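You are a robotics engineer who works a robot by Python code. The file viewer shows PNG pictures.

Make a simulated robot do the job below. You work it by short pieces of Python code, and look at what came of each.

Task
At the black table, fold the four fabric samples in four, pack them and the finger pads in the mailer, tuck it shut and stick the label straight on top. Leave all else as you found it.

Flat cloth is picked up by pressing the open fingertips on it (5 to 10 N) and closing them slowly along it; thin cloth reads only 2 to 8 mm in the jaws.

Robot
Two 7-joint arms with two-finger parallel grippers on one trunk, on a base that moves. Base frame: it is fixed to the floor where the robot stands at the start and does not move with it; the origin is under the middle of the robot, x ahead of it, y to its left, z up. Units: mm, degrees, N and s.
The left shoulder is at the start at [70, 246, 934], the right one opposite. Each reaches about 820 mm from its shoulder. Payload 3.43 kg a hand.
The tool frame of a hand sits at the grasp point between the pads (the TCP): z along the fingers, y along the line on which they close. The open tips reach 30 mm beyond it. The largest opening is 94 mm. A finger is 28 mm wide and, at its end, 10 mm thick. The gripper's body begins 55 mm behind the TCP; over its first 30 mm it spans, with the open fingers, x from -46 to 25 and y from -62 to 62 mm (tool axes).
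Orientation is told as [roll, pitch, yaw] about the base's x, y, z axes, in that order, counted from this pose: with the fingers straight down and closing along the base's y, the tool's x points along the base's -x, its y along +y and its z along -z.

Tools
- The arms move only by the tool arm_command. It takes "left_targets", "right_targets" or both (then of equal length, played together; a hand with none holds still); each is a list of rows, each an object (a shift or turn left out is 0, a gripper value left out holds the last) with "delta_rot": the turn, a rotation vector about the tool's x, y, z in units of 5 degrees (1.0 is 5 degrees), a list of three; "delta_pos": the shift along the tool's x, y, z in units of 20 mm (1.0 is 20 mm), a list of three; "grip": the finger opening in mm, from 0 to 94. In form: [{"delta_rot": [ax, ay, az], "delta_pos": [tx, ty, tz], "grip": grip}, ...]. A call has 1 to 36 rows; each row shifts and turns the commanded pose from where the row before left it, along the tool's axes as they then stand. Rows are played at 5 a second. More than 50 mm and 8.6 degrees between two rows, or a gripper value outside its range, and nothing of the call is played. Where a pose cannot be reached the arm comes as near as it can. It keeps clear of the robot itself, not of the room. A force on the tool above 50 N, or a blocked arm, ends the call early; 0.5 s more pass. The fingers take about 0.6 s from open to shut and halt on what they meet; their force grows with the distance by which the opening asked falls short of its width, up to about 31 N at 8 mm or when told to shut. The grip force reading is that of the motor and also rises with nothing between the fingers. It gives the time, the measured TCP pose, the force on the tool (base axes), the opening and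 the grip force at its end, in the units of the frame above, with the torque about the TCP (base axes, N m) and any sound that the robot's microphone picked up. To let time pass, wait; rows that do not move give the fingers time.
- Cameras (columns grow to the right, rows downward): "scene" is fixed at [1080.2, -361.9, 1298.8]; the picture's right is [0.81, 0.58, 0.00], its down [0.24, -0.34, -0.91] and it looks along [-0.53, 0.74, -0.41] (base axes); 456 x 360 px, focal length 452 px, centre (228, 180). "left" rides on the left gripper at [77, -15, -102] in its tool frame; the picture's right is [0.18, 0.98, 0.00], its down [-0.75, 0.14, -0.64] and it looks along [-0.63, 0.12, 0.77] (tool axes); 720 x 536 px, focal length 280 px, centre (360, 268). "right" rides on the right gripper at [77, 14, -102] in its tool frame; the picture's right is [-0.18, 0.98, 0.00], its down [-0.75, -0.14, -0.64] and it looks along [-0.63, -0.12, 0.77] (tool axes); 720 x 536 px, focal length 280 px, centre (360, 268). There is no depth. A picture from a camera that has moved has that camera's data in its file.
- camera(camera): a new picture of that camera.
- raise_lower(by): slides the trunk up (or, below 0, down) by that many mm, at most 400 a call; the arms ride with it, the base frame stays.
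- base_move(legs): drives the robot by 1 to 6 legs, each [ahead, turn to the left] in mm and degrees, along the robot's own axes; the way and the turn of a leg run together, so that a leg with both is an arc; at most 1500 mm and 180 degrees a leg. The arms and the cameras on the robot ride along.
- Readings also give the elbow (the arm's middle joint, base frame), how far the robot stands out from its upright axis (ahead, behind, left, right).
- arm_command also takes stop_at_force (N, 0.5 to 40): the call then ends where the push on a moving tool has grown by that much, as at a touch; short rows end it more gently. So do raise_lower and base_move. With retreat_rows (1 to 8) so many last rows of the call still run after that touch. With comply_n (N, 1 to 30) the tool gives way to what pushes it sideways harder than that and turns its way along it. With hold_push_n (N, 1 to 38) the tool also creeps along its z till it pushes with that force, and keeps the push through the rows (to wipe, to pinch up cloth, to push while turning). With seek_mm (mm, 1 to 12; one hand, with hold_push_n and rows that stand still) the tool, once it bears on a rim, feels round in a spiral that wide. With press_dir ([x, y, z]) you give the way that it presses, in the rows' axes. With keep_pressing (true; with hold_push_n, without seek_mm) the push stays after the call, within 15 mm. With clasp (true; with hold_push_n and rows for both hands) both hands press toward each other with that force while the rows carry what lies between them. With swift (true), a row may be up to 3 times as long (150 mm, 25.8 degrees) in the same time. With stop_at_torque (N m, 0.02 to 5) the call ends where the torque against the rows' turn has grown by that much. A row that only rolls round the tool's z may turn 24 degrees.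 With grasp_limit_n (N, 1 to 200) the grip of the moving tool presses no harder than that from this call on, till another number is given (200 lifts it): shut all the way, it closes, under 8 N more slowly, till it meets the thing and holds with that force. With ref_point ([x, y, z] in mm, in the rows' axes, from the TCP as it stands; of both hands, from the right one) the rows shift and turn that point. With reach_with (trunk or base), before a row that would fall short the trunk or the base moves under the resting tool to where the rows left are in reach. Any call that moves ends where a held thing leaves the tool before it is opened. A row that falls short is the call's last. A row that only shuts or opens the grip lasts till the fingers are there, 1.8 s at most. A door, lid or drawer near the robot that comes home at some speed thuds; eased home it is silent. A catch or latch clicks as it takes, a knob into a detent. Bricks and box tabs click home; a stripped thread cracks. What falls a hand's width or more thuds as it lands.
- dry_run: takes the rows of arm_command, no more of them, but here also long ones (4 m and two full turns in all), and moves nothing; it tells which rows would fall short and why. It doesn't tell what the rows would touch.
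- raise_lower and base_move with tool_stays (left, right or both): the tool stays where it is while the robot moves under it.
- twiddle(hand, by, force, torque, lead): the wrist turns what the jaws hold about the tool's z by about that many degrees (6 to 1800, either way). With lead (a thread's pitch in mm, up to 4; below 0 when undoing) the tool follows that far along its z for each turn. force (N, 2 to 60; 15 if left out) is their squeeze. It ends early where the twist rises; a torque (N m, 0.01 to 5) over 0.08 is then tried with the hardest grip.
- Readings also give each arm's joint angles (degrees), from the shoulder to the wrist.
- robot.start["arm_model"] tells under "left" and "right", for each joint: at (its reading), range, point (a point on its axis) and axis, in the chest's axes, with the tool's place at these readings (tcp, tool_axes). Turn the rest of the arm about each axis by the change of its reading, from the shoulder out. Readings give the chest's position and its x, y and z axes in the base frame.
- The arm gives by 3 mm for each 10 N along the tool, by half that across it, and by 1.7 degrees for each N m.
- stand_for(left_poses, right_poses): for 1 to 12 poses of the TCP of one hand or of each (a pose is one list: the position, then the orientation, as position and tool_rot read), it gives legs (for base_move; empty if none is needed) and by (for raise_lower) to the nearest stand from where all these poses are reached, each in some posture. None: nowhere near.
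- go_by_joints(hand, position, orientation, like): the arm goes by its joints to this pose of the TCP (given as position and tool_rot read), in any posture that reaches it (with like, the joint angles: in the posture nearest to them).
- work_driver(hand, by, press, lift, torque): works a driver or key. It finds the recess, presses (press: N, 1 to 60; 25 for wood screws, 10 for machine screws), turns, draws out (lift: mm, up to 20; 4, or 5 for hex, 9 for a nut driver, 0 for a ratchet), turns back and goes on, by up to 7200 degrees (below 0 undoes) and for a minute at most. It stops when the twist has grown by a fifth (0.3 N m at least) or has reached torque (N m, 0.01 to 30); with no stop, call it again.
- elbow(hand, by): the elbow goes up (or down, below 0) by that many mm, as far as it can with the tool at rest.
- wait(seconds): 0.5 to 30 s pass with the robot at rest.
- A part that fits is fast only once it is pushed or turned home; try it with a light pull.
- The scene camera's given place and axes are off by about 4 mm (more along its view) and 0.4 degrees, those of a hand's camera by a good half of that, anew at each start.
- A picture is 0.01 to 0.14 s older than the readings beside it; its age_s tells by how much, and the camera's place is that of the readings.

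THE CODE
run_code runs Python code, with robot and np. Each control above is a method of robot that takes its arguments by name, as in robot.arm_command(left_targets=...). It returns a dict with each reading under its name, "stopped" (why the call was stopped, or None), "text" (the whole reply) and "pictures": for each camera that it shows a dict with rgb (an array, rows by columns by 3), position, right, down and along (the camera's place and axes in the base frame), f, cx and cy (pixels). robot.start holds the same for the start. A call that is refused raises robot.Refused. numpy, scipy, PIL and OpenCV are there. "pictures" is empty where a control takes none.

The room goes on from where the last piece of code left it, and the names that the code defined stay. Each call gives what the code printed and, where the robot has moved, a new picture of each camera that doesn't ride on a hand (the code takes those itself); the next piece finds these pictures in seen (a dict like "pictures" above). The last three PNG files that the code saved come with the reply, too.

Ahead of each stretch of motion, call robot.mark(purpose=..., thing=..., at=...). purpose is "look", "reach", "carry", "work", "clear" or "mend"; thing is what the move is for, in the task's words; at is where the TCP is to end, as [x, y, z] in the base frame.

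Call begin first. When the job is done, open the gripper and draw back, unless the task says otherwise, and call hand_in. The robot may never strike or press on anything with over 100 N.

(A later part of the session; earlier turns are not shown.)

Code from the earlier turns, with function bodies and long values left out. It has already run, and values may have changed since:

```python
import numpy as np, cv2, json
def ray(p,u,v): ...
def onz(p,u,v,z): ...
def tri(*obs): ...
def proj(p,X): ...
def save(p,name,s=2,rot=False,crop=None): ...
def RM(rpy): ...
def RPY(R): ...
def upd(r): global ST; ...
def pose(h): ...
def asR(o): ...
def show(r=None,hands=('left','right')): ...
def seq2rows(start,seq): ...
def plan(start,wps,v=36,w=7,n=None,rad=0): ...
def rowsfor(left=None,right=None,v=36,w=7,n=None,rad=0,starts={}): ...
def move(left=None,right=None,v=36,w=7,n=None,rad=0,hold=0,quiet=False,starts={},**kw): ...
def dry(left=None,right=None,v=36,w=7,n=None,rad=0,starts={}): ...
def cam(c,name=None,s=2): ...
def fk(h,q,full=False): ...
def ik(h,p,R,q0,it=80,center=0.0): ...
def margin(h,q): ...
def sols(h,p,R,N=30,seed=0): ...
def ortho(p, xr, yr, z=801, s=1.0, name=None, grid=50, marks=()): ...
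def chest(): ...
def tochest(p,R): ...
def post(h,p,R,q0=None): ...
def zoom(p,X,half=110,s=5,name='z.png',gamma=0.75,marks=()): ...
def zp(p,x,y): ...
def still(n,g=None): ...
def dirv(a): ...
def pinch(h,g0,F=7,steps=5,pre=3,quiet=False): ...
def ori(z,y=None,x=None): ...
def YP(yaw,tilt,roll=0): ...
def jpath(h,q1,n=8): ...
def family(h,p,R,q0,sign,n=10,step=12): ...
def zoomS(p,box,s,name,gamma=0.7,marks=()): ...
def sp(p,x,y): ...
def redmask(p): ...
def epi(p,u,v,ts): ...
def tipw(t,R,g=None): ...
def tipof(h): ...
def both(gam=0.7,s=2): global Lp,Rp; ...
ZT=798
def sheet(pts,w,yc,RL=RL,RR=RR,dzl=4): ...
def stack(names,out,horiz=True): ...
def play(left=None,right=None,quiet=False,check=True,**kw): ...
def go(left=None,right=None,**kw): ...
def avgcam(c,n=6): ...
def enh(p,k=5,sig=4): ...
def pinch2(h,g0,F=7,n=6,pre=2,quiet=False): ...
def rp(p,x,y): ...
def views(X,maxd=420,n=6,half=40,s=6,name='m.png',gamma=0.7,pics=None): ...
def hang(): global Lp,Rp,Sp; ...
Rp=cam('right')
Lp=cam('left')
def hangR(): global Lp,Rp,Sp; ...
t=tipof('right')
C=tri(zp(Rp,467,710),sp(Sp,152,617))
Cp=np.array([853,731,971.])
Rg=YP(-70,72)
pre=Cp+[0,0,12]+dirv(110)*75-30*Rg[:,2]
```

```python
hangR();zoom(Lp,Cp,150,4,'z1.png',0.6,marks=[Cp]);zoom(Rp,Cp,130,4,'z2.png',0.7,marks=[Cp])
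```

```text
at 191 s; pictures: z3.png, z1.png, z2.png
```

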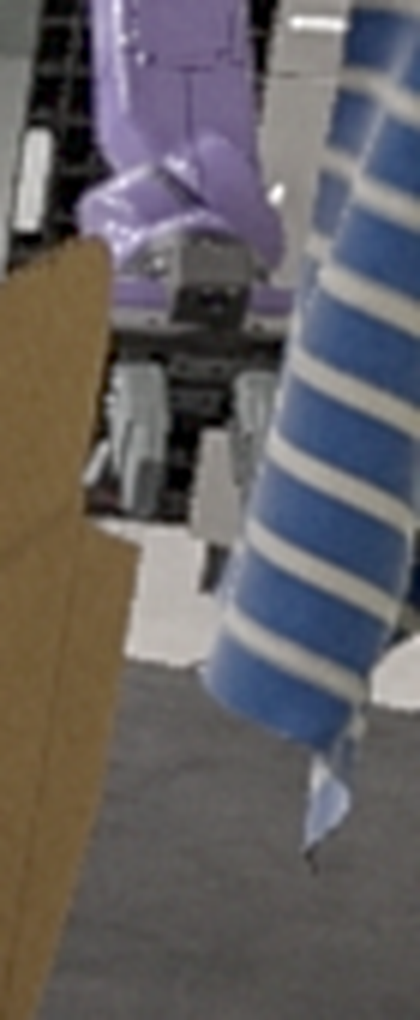

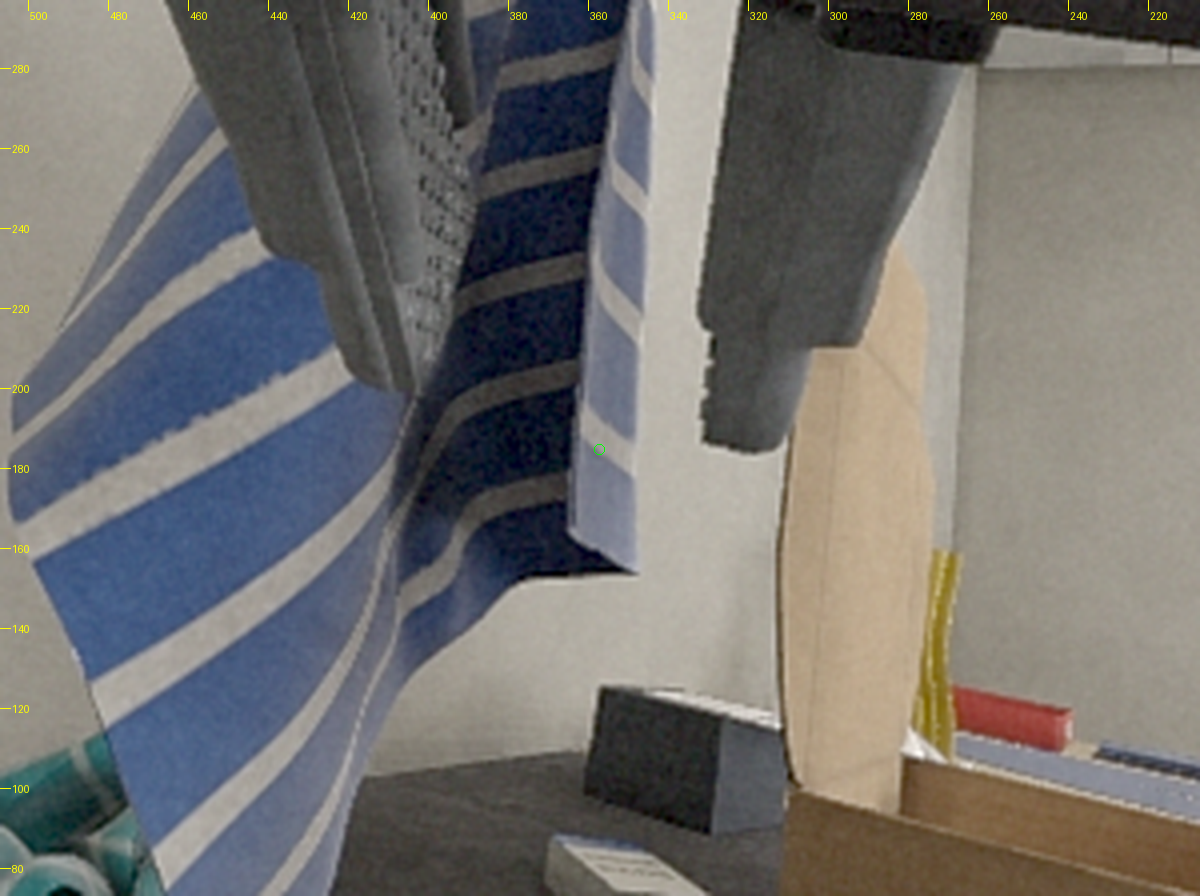

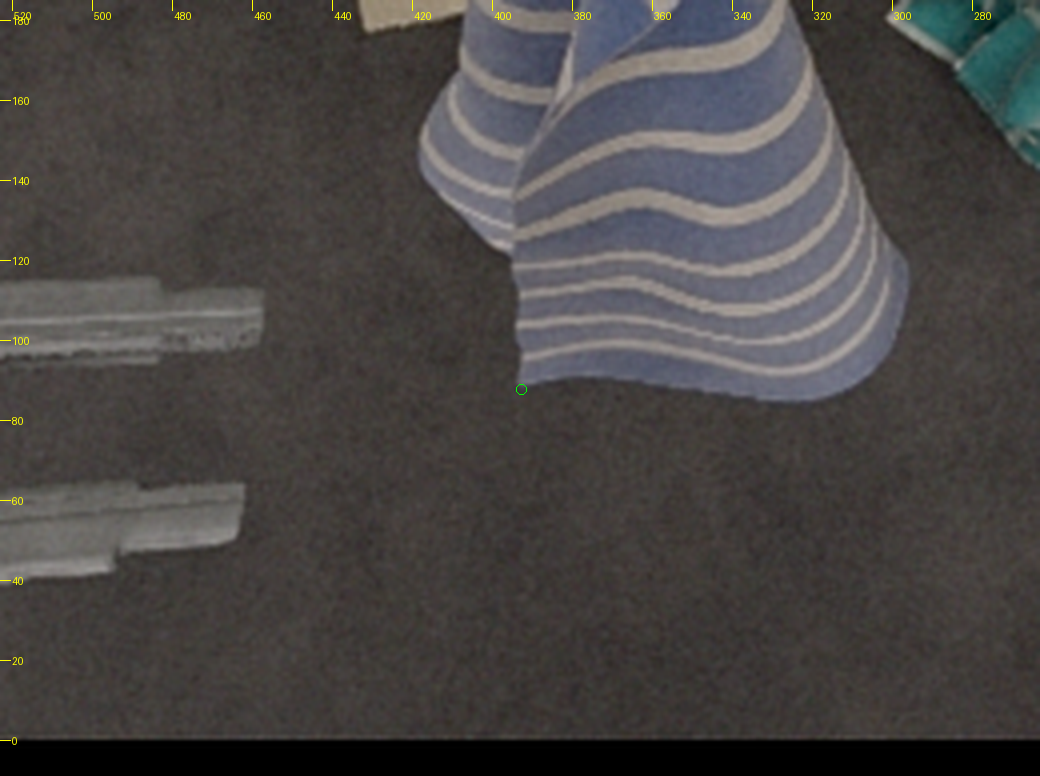

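```python
C=tri(zp(Lp,570,530),zp(Rp,522,385));print(C,np.linalg.norm(C[0]-tipof('right')))
Cb=C[0]
g=Cb+19*dirv(-70)+[0,0,12]-30*Rg[:,2];print(g)
robot.mark(purpose='reach',thing='second corner of the blue fabric sample',at=list(map(float,g)))
go(left=[(g+dirv(110)*40,Rg,34),(g,Rg,34)],v=16,rad=15,hold=1)
Rp=cam('right');Lp=cam('left');zoom(Lp,Cb,130,4,'z1.png',0.6,marks=[Cb]);zoom(Rp,Cb,100,5,'z2.png',0.7,marks=[Cb])
```

```text
(array([855.5, 733. , 955.8]), [0.2, 0.2]) 276.063933668387
[852.3 742.  977.1]
t 192.5 stopped: None base [397.2, 677.9, -0.1] chest [396.9, 679.3, 1183.0]
  left [852.1, 742.3, 976.5] [-0.3, -72.1, -69.6] F [1.5, -1.3, 2.5] T [0.33, 0.16, -0.02] w 34.0 gf 0.1 J [126.5, 34.1, 18.7, 122.4, 100.9, -42.9, -164.7] el [683.0, 1078.0, 1306.0]
  >> left joints allow a turn about the tool's z of: [10.0, -330.0]
at 193 s; pictures: scene, z1.png, z2.png
```

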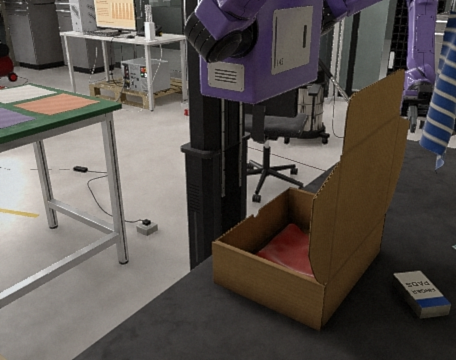

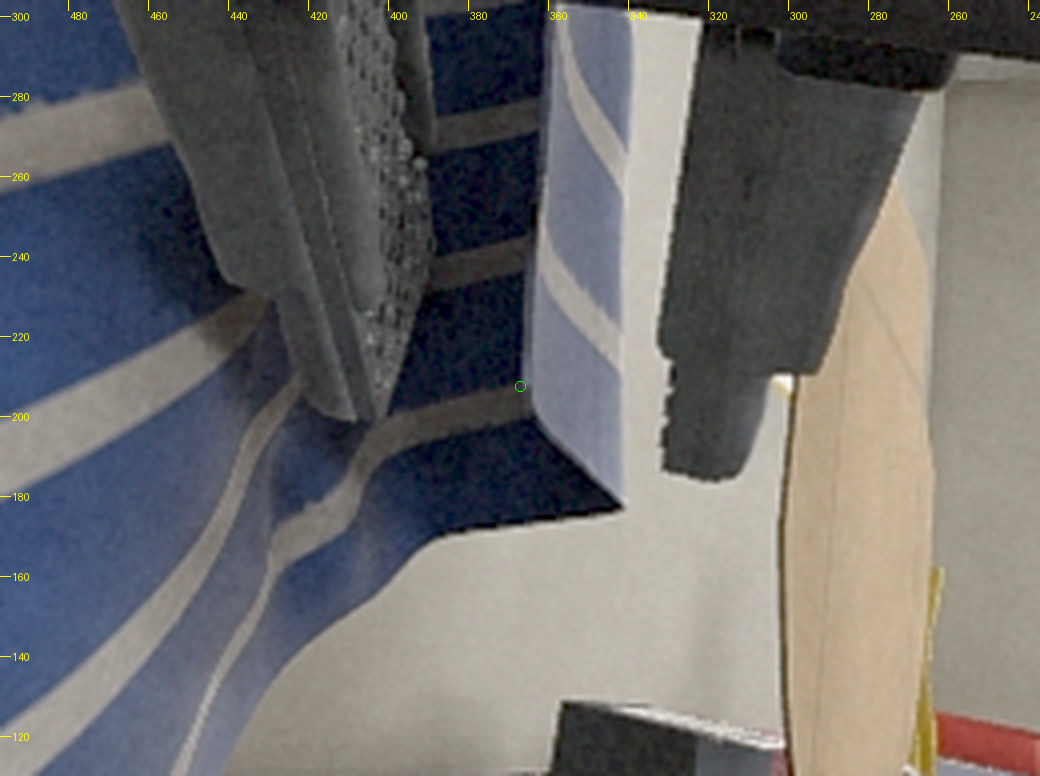

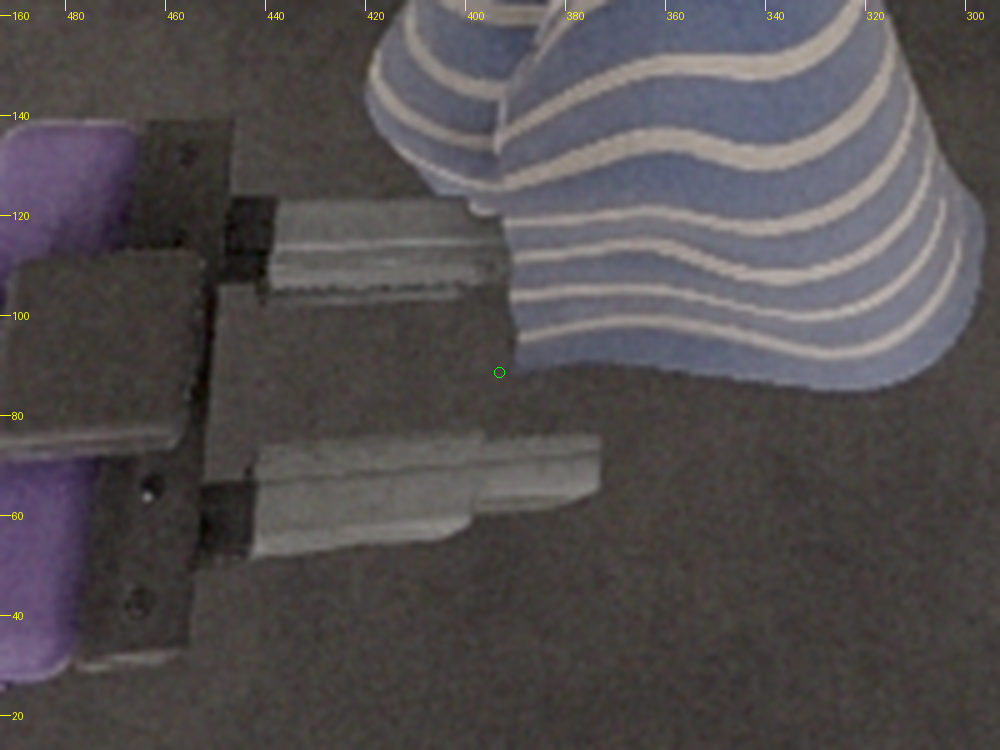

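```python
robot.mark(purpose='work',thing='pinch the second corner of the blue fabric sample',at=list(map(float,g)))
r=upd(robot.arm_command(left_targets=[dict(delta_pos=[0,0,0],grip=0)]));show(r,['left'])
print(np.linalg.norm(tipof('left')-tipof('right')))
YC=770;RLb=YP(-90,0);RRb=YP(0,0)
lw=[tipw([800,830,1075],YP(-80,35)),tipw([712,YC+128,1118],RLb)]
rw=[tipw([810,670,1190],YP(12,0)),tipw([712,YC-128,1126],RRb)]
a=plan(pose('left'),lw,22,6,16,40);b=plan(pose('right'),rw,22,6,16,40)
print([round(np.linalg.norm((x[0]+30*x[1][:,2])-(y[0]+30*y[1][:,2]))) for x,y in zip(a,b)])
dry(left=lw,right=rw,n=16,rad=40)
Lp=cam('left');zoom(Lp,Cb,130,4,'z1.png',0.6,marks=[Cb])
```

```text
t 193.9 stopped: None base [397.2, 677.9, -0.1] chest [397.0, 679.1, 1183.0]
  left [852.4, 742.3, 976.4] [-0.3, -72.1, -69.6] F [1.8, -1.5, 2.5] T [0.33, 0.16, -0.04] w 2.0 gf 31.0 J [126.5, 34.1, 18.7, 122.4, 100.9, -43.0, -164.7] el [683.0, 1078.0, 1306.0]
  >> left joints allow a turn about the tool's z of: [10.0, -330.0]
262.55259154775615
[247, 232, 220, 209, 201, 195, 192, 192, 194, 199, 206, 214, 223, 233, 244, 256]
every row is in reach
at 195 s; pictures: scene, z1.png
```

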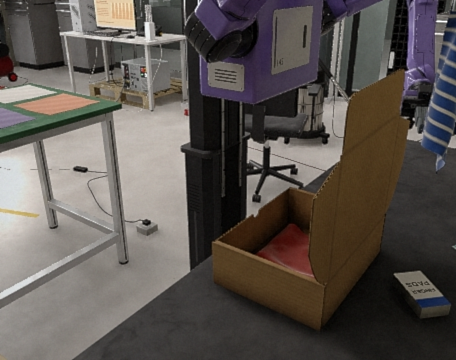

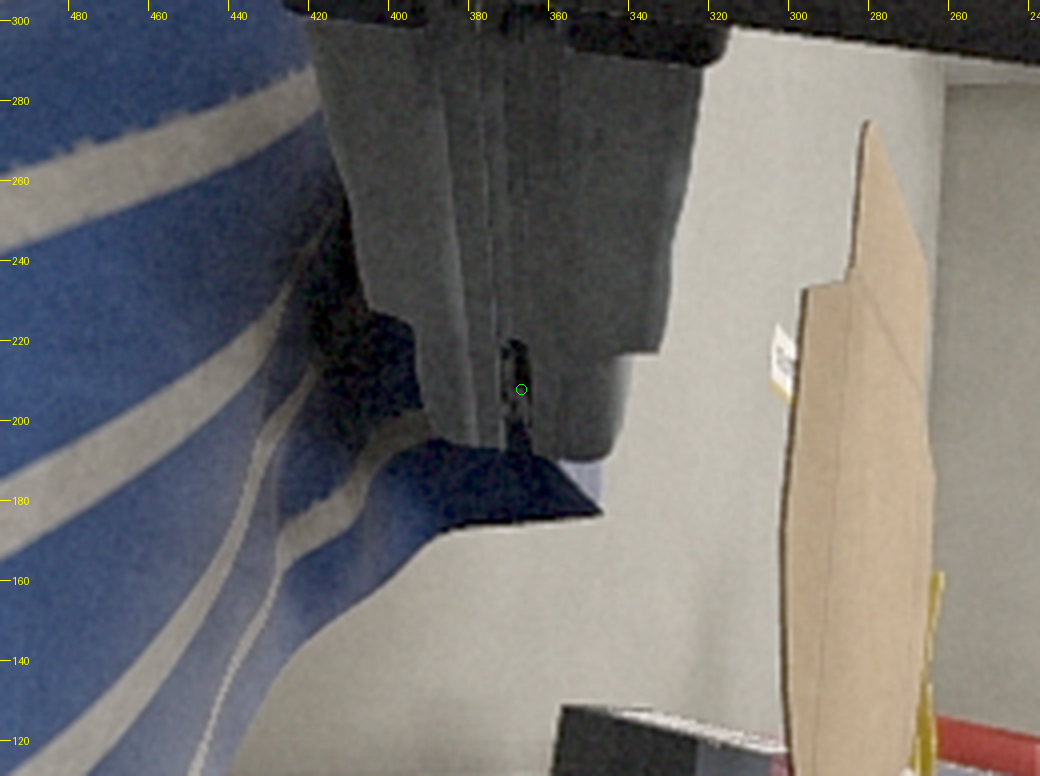

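```python
robot.mark(purpose='work',thing='spread the blue fabric sample between both hands',at=[712,YC-128,1156])
go(left=lw,right=rw,n=16,rad=40,hold=2)
both()
Sp=cam('scene');zoomS(Sp,(300,0,456,200),4,'z3.png')
```

```text
t 200.9 stopped: None base [397.3, 677.9, -0.1] chest [397.0, 679.0, 1183.8]
  left [712.7, 897.0, 1149.2] [-0.1, 0.4, -90.1] F [0.1, -0.4, -0.3] T [0.06, 0.01, 0.04] w 2.0 gf 31.1 J [169.4, 61.7, 41.5, 136.1, -16.4, -107.3, 2.9] el [520.0, 1170.0, 1332.0]
  right [711.9, 642.6, 1156.7] [0.1, 0.2, 0.1] F [0.5, 0.1, 0.1] T [-0.01, 0.06, 0.06] w 2.0 gf 30.9 J [154.9, 23.9, 62.5, 120.7, -10.1, -85.3, 96.3] el [594.0, 338.0, 1428.0]
  >> left joints allow a turn about the tool's z of: [230.0, -170.0]
  >> right joints allow a turn about the tool's z of: [90.0, -340.0]
at 203 s; pictures: scene, l.png, r.png, z3.png
```

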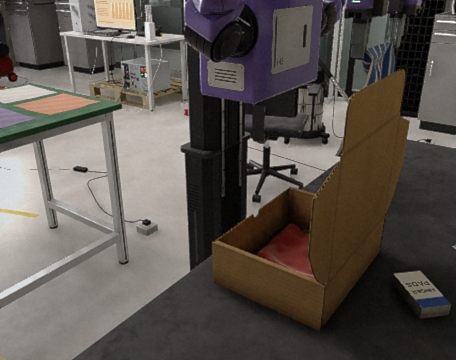

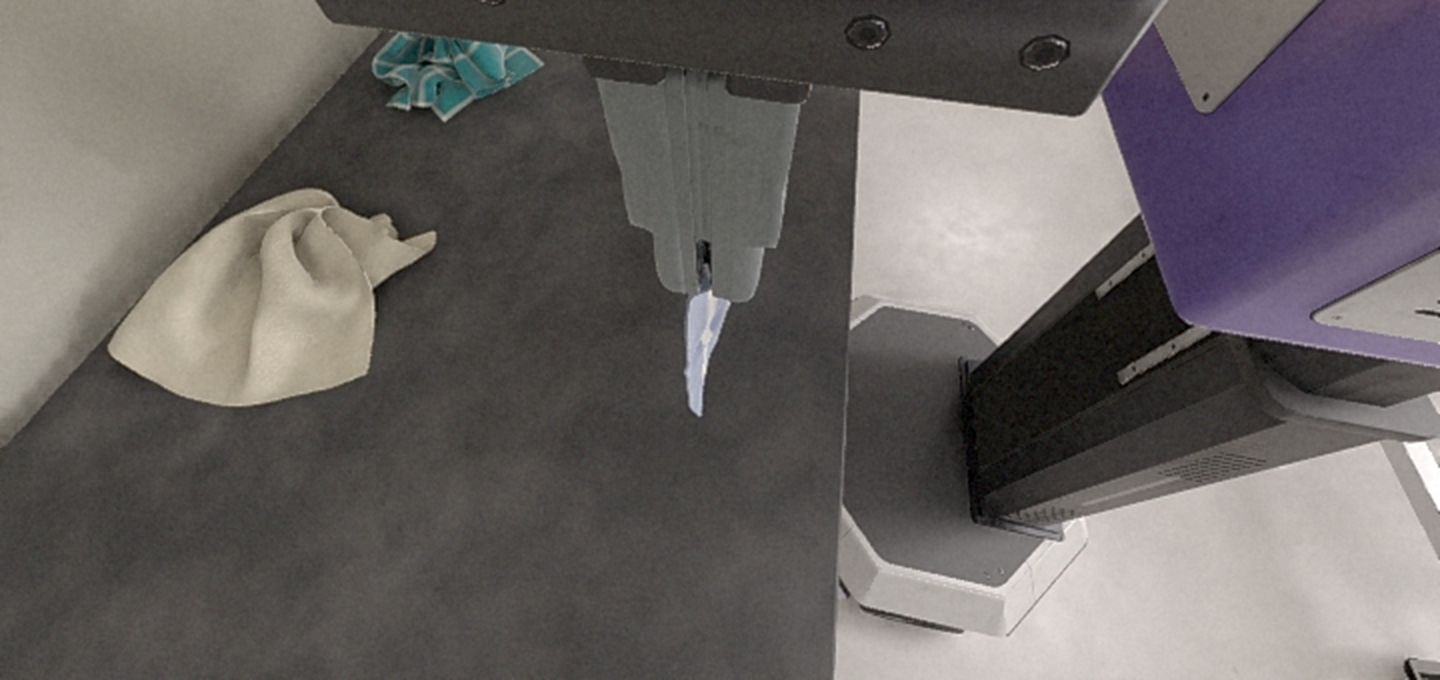

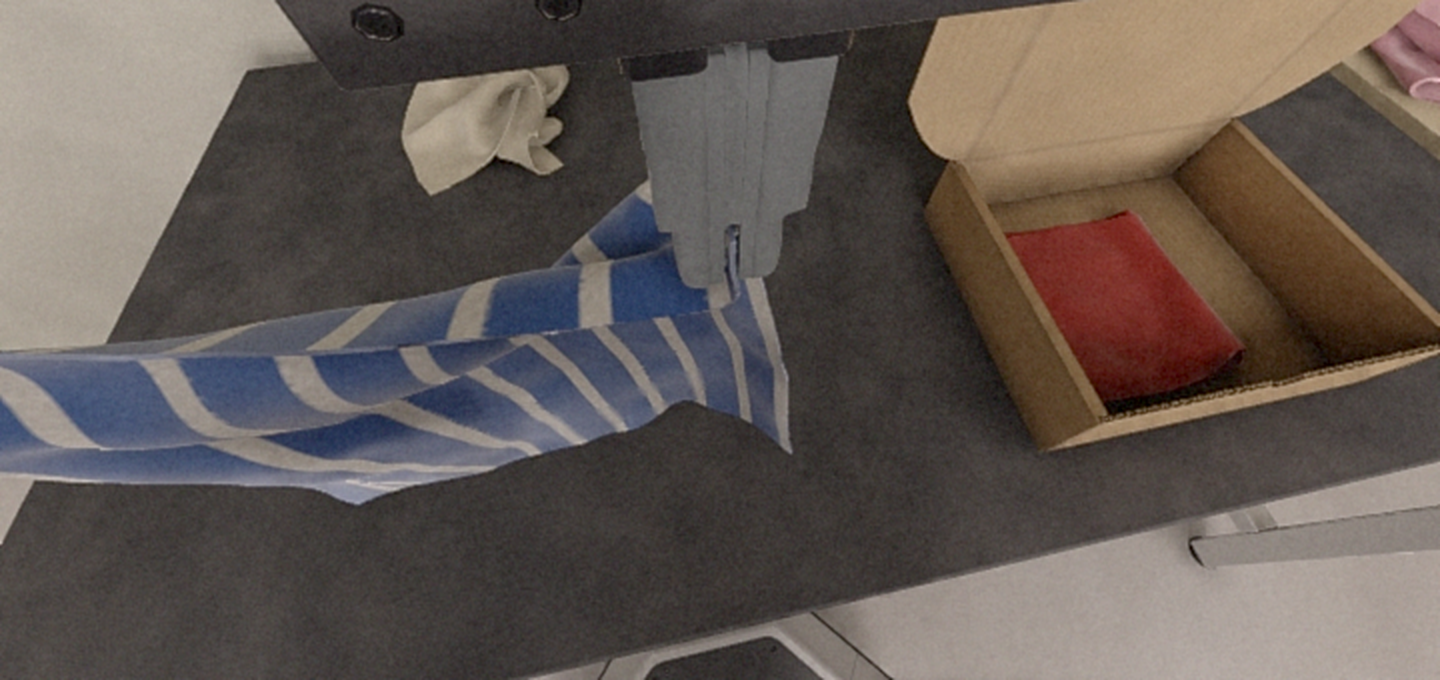

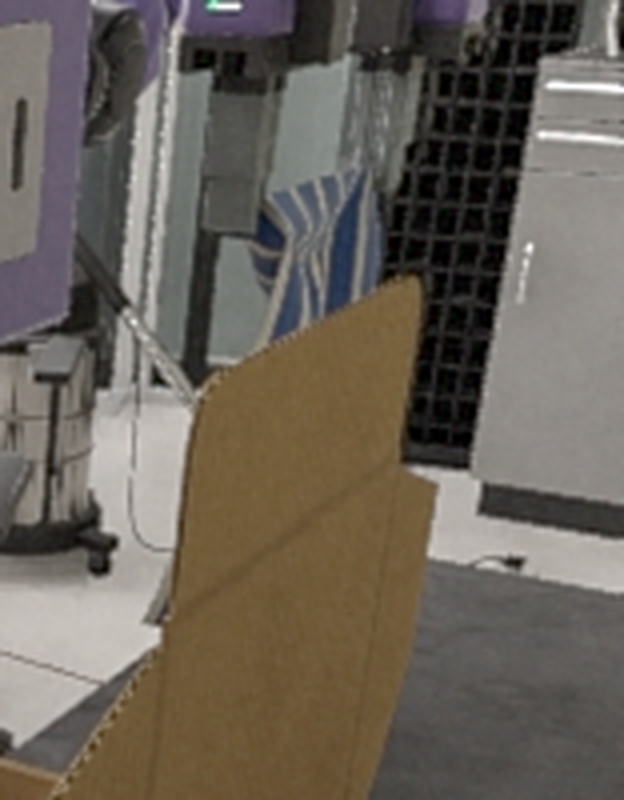

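```python
lw,rw=sheet([(706,292),(714,256),(830,180),(962,72)],261,YC,RLb,RRb,dzl=-6)
robot.mark(purpose='work',thing='lay the blue fabric sample flat',at=list(map(float,rw[-1][0])))
go(left=lw,right=rw,v=20,rad=25)
both()
ortho(Lp,(660,1000),(580,960),801,2,'o1.png');ortho(Rp,(660,1000),(580,960),801,2,'o2.png');stack(['o1.png','o2.png'],'o.png')
```

```text
t 207.5 stopped: None base [397.2, 677.9, -0.1] chest [396.6, 679.1, 1182.7]
  left [961.3, 899.1, 894.5] [0.2, -0.1, -90.1] F [-0.2, -2.3, 0.4] T [-0.03, 0.0, 0.04] w 2.0 gf 31.0 J [104.9, 35.9, 51.9, 84.4, -52.9, -73.9, -28.7] el [713.0, 1074.0, 1229.0]
  right [961.0, 639.1, 900.3] [0.0, 0.0, -0.4] F [0.3, 2.3, 0.4] T [0.07, 0.03, 0.01] w 2.0 gf 30.8 J [107.0, 4.1, 45.9, 70.3, -35.8, -69.4, 68.5] el [749.1, 432.0, 1248.0]
  >> left joints allow a turn about the tool's z of: [150.0, -260.0]
  >> right joints allow a turn about the tool's z of: [130.0, -260.0]
at 208 s; pictures: scene, l.png, r.png, o.png
```

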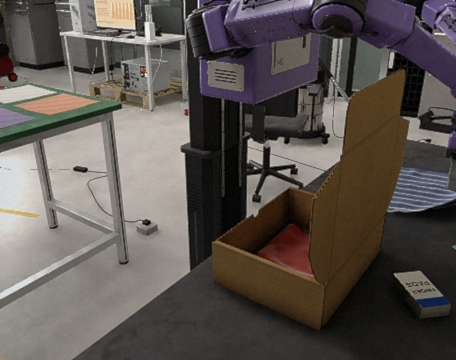

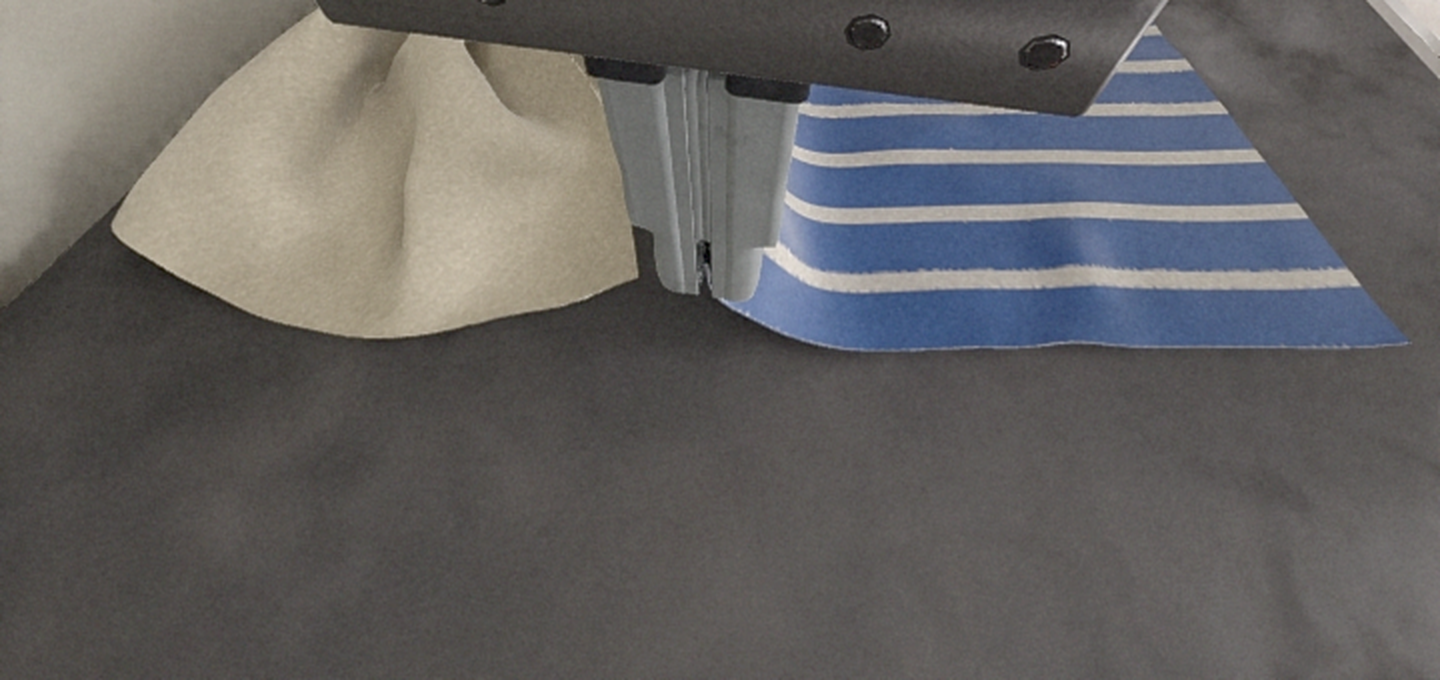

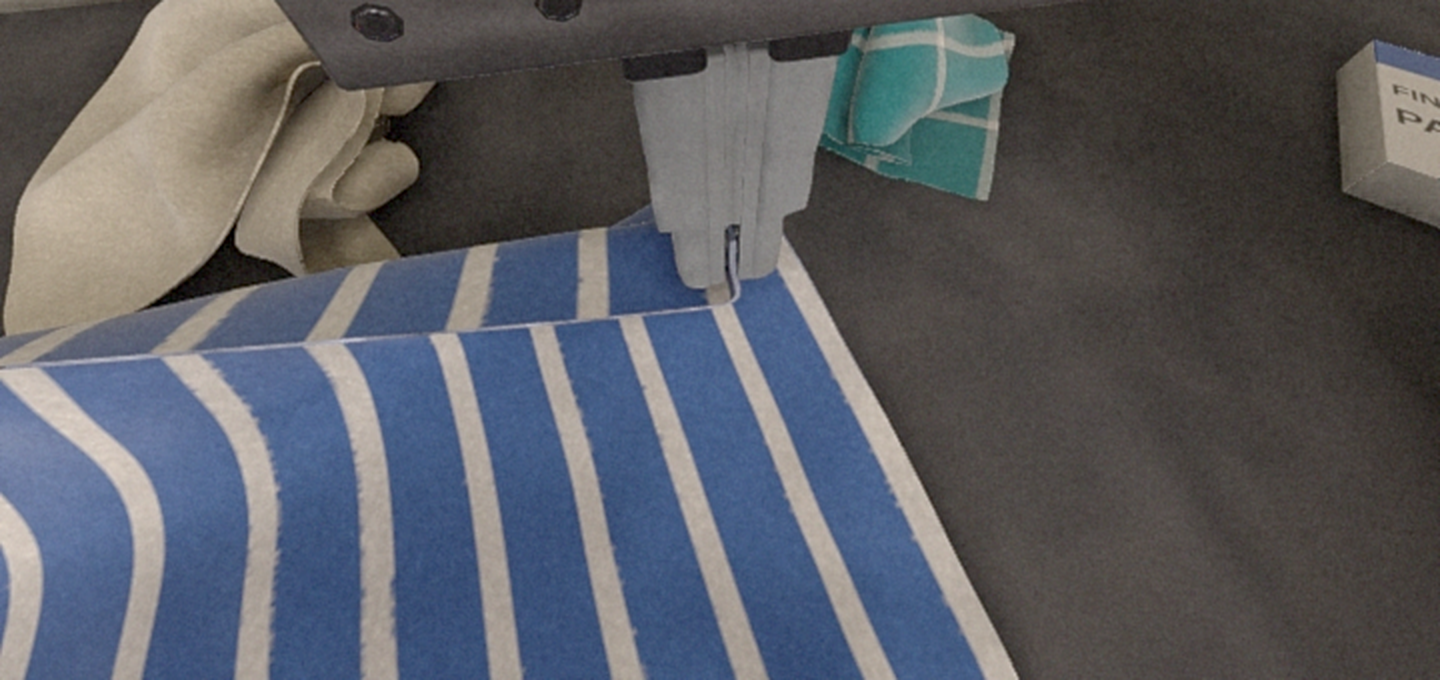

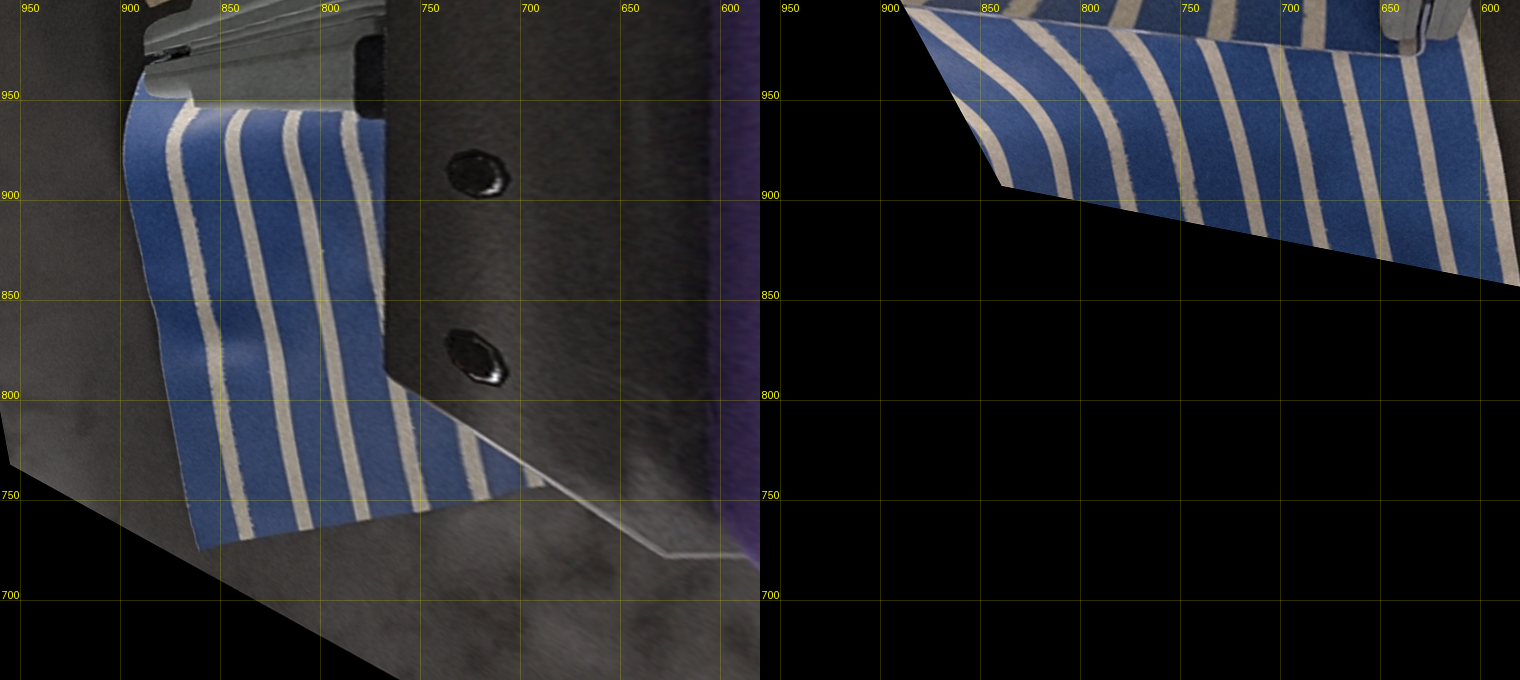

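```python
RLc=YP(-80,0);RRc=YP(10,0)
lw=[tipw([925,889,ZT+92],YP(-86,0)),tipw([865,876,ZT+98],YP(-82,0)),tipw([790,861,ZT+58],RLc)]
rw=[tipw([935,633,ZT+96],YP(4,0)),tipw([888,623,ZT+100],YP(8,0)),tipw([822,610,ZT+60],RRc)]
robot.mark(purpose='work',thing='fold the blue fabric sample in half',at=[786,604,840])
go(left=lw,right=rw,v=18,rad=25)
both()
def ortho2(xr,yr,z=801,s=2):
    ortho(Lp,xr,yr,z,s,'o1.png');ortho(Rp,xr,yr,z,s,'o2.png');stack(['o1.png','o2.png'],'o.png')
ortho2((680,980),(530,930))
```

```text
t 210.5 stopped: None base [397.2, 677.9, -0.1] chest [396.8, 679.1, 1183.3]
  left [790.5, 861.4, 886.3] [0.0, 0.1, -80.1] F [-0.1, -0.6, 0.1] T [0.03, -0.02, -0.02] w 2.0 gf 31.0 J [117.3, 44.8, 41.1, 124.4, -71.5, -65.6, 9.1] el [674.0, 1114.0, 1264.0]
  right [822.6, 608.3, 888.5] [0.1, -0.1, 10.0] F [-0.1, 0.3, -0.1] T [0.02, -0.01, -0.01] w 2.0 gf 30.9 J [119.3, 14.3, 41.6, 109.3, -54.8, -53.3, 77.5] el [725.0, 379.0, 1304.0]
  >> left joints allow a turn about the tool's z of: [180.0, -260.0]
  >> right joints allow a turn about the tool's z of: [140.0, -270.0]
at 211 s; pictures: scene, l.png, r.png, o.png
```

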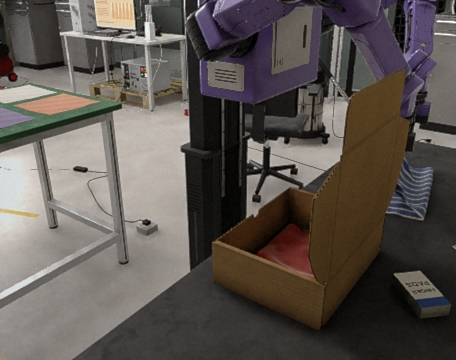

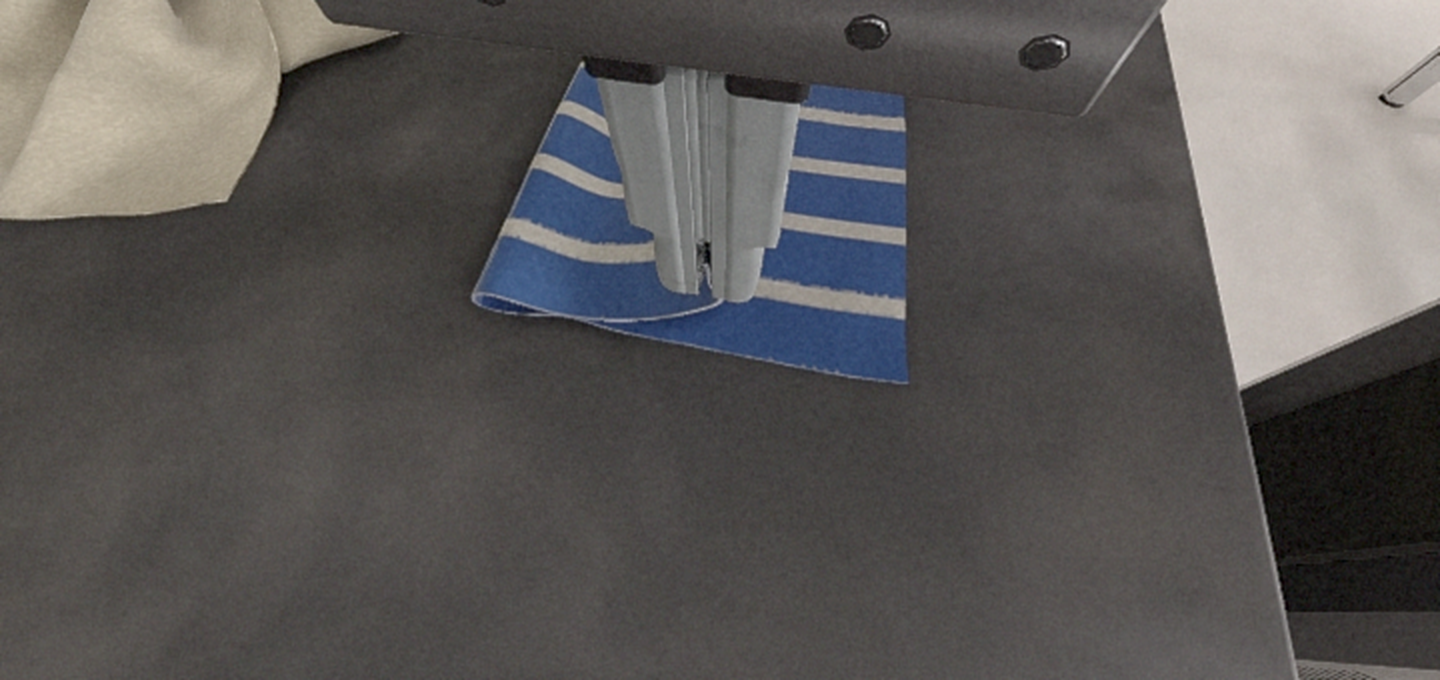

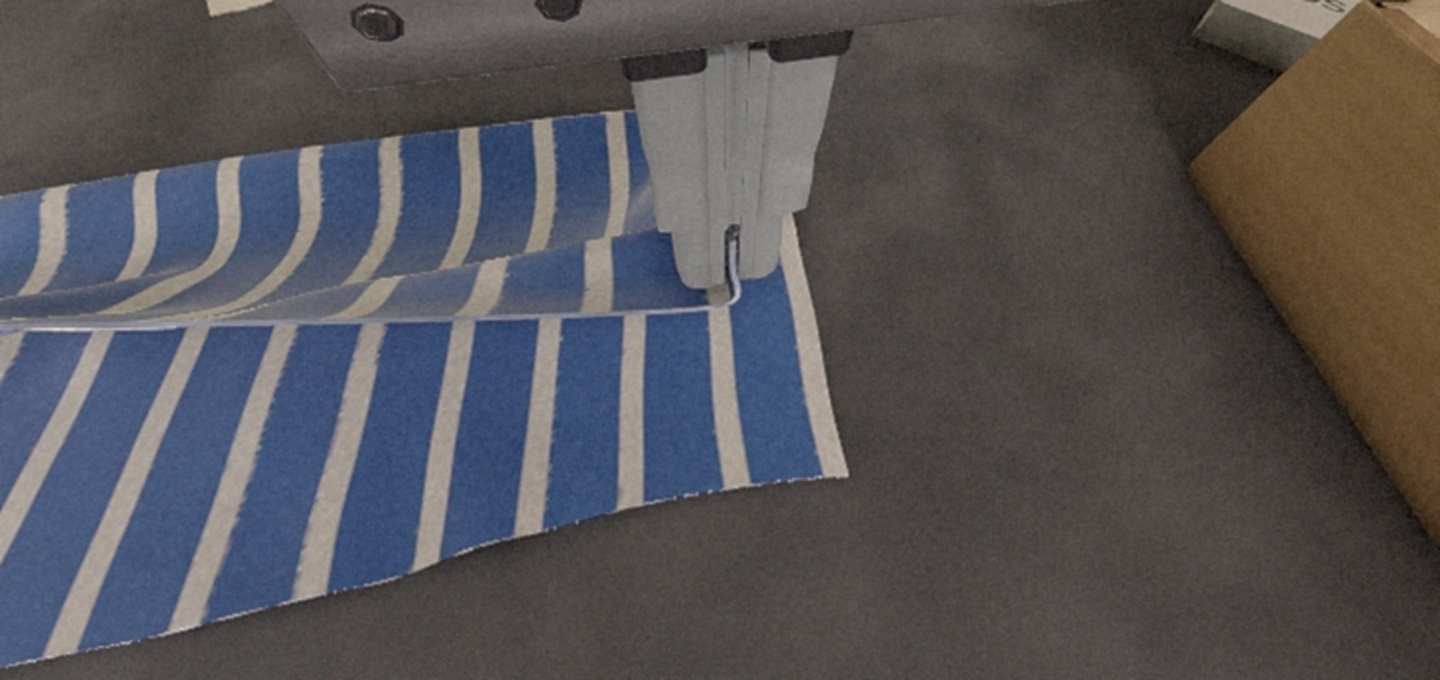

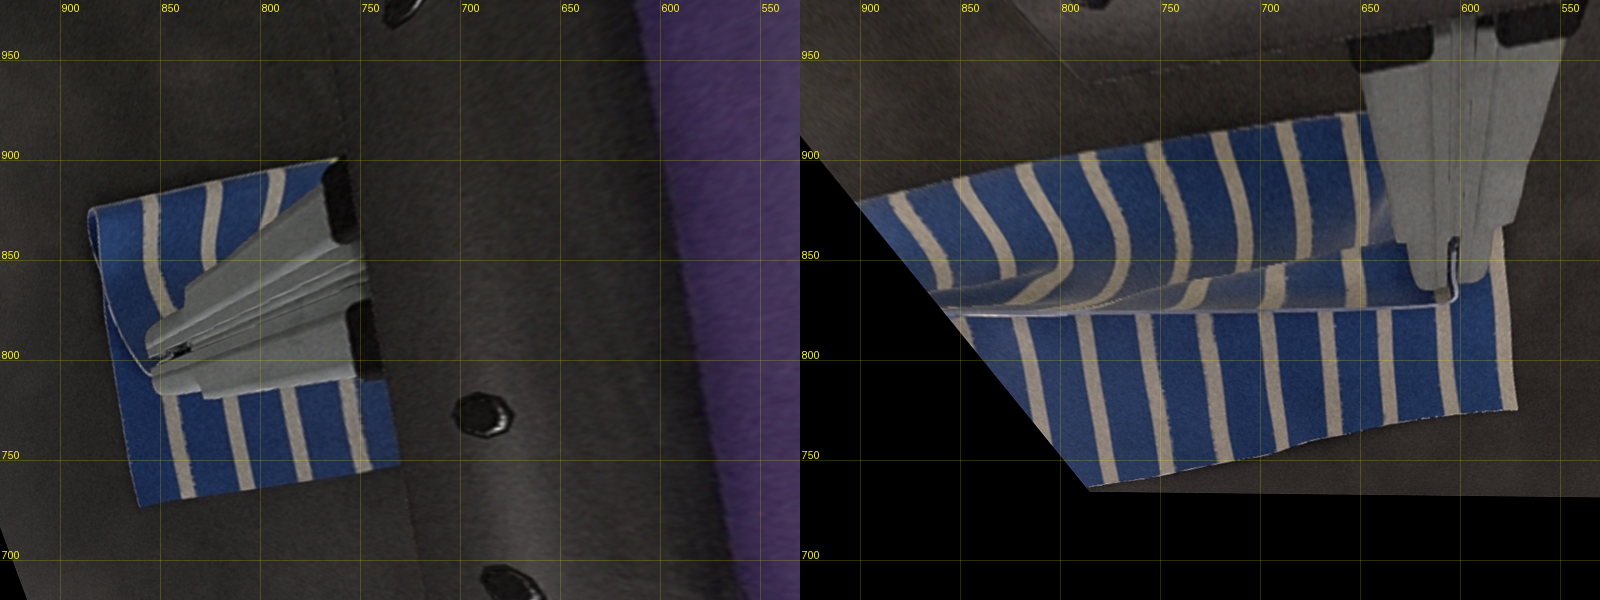

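```python
lw=[tipw([764,856,ZT+32],RLc),tipw([751,853,ZT+11],RLc)]
rw=[tipw([801,605,ZT+34],RRc),tipw([790,603,ZT+13],RRc)]
go(left=lw,right=rw,v=14,rad=15)
both()
```

```text
t 212.2 stopped: None base [397.3, 677.9, -0.1] chest [396.4, 679.0, 1183.8]
  left [751.2, 852.6, 839.7] [0.2, -0.2, -79.8] F [0.7, 0.6, 3.0] T [0.02, 0.05, 0.0] w 2.0 gf 31.0 J [110.6, 42.6, 38.5, 127.9, -85.3, -60.2, 19.1] el [688.0, 1106.0, 1242.0]
  right [789.6, 603.4, 841.4] [0.1, -0.1, 10.0] F [0.1, -0.3, 1.1] T [0.02, -0.01, -0.01] w 2.0 gf 31.3 J [116.1, 10.7, 37.1, 112.8, -65.6, -44.6, 84.6] el [734.0, 395.0, 1289.0]
  >> left joints allow a turn about the tool's z of: [190.0, -150.0]
  >> right joints allow a turn about the tool's z of: [130.0, -270.0]
at 212 s; pictures: scene, l.png, r.png
```

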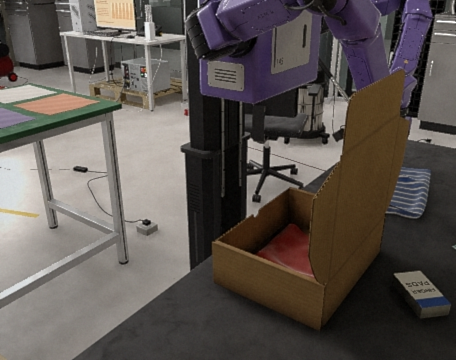

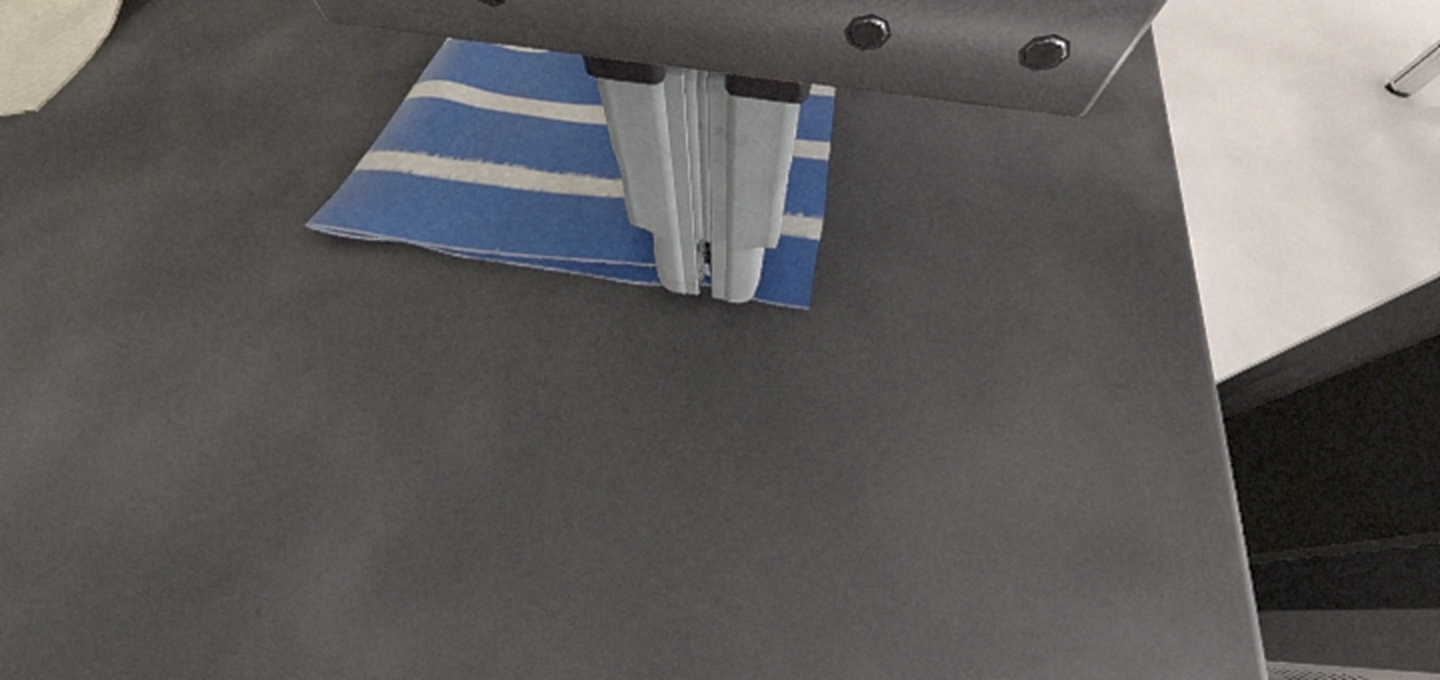

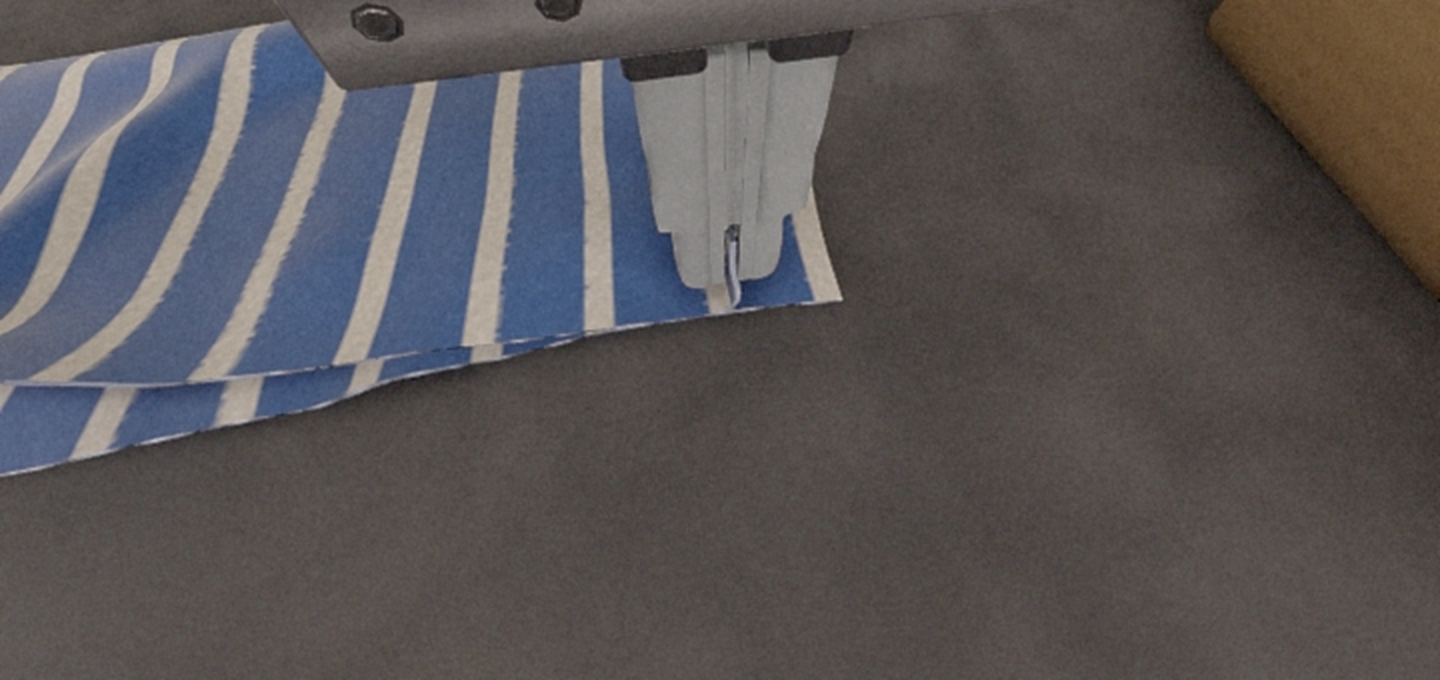

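```python
robot.mark(purpose='clear',thing='blue fabric sample',at=[840,595,900])
pl,Rl=pose('left');pr,Rr=pose('right');a_=dirv(10);b_=dirv(100)
a=[(pl+[0,0,2],Rl,24),(pl-a_*5+[0,0,12],Rl,28),(pl-a_*9+[0,0,28],Rl,28)]
b=[(pr+[0,0,2],Rr,24),(pr-b_*6+[0,0,12],Rr,28),(pr-b_*12+[0,0,28],Rr,28)]
a+=plan(a[-1][:2],[(pl-a_*5+[0,0,75],Rl),([860,950,985],YP(-70,10),40)],n=8,rad=25)
b+=plan(b[-1][:2],[(pr-b_*12+[0,0,60],Rr),([835,592,915],YP(10,0),32)],n=8,rad=15)
play(a,b)
both()
ortho2((680,980),(530,930),802)
```

```text
t 214.9 stopped: None base [397.2, 677.9, -0.1] chest [397.0, 679.1, 1183.7]
  left [860.9, 950.1, 984.0] [-0.2, -10.1, -70.1] F [0.5, -0.5, 0.6] T [0.07, 0.06, 0.0] w 39.8 gf 0.0 J [130.8, 64.5, 41.4, 115.2, -52.4, -76.6, -8.1] el [592.0, 1177.0, 1260.0]
  right [835.8, 592.5, 914.6] [0.0, 0.2, 10.1] F [-0.5, 0.0, -0.1] T [-0.02, -0.08, 0.01] w 32.0 gf 0.0 J [122.1, 18.0, 42.1, 109.1, -50.4, -57.5, 73.5] el [715.0, 360.0, 1315.0]
  >> left joints allow a turn about the tool's z of: [170.0, -270.0]
  >> right joints allow a turn about the tool's z of: [150.0, -270.0]
at 215 s; pictures: scene, l.png, r.png, o.png
```

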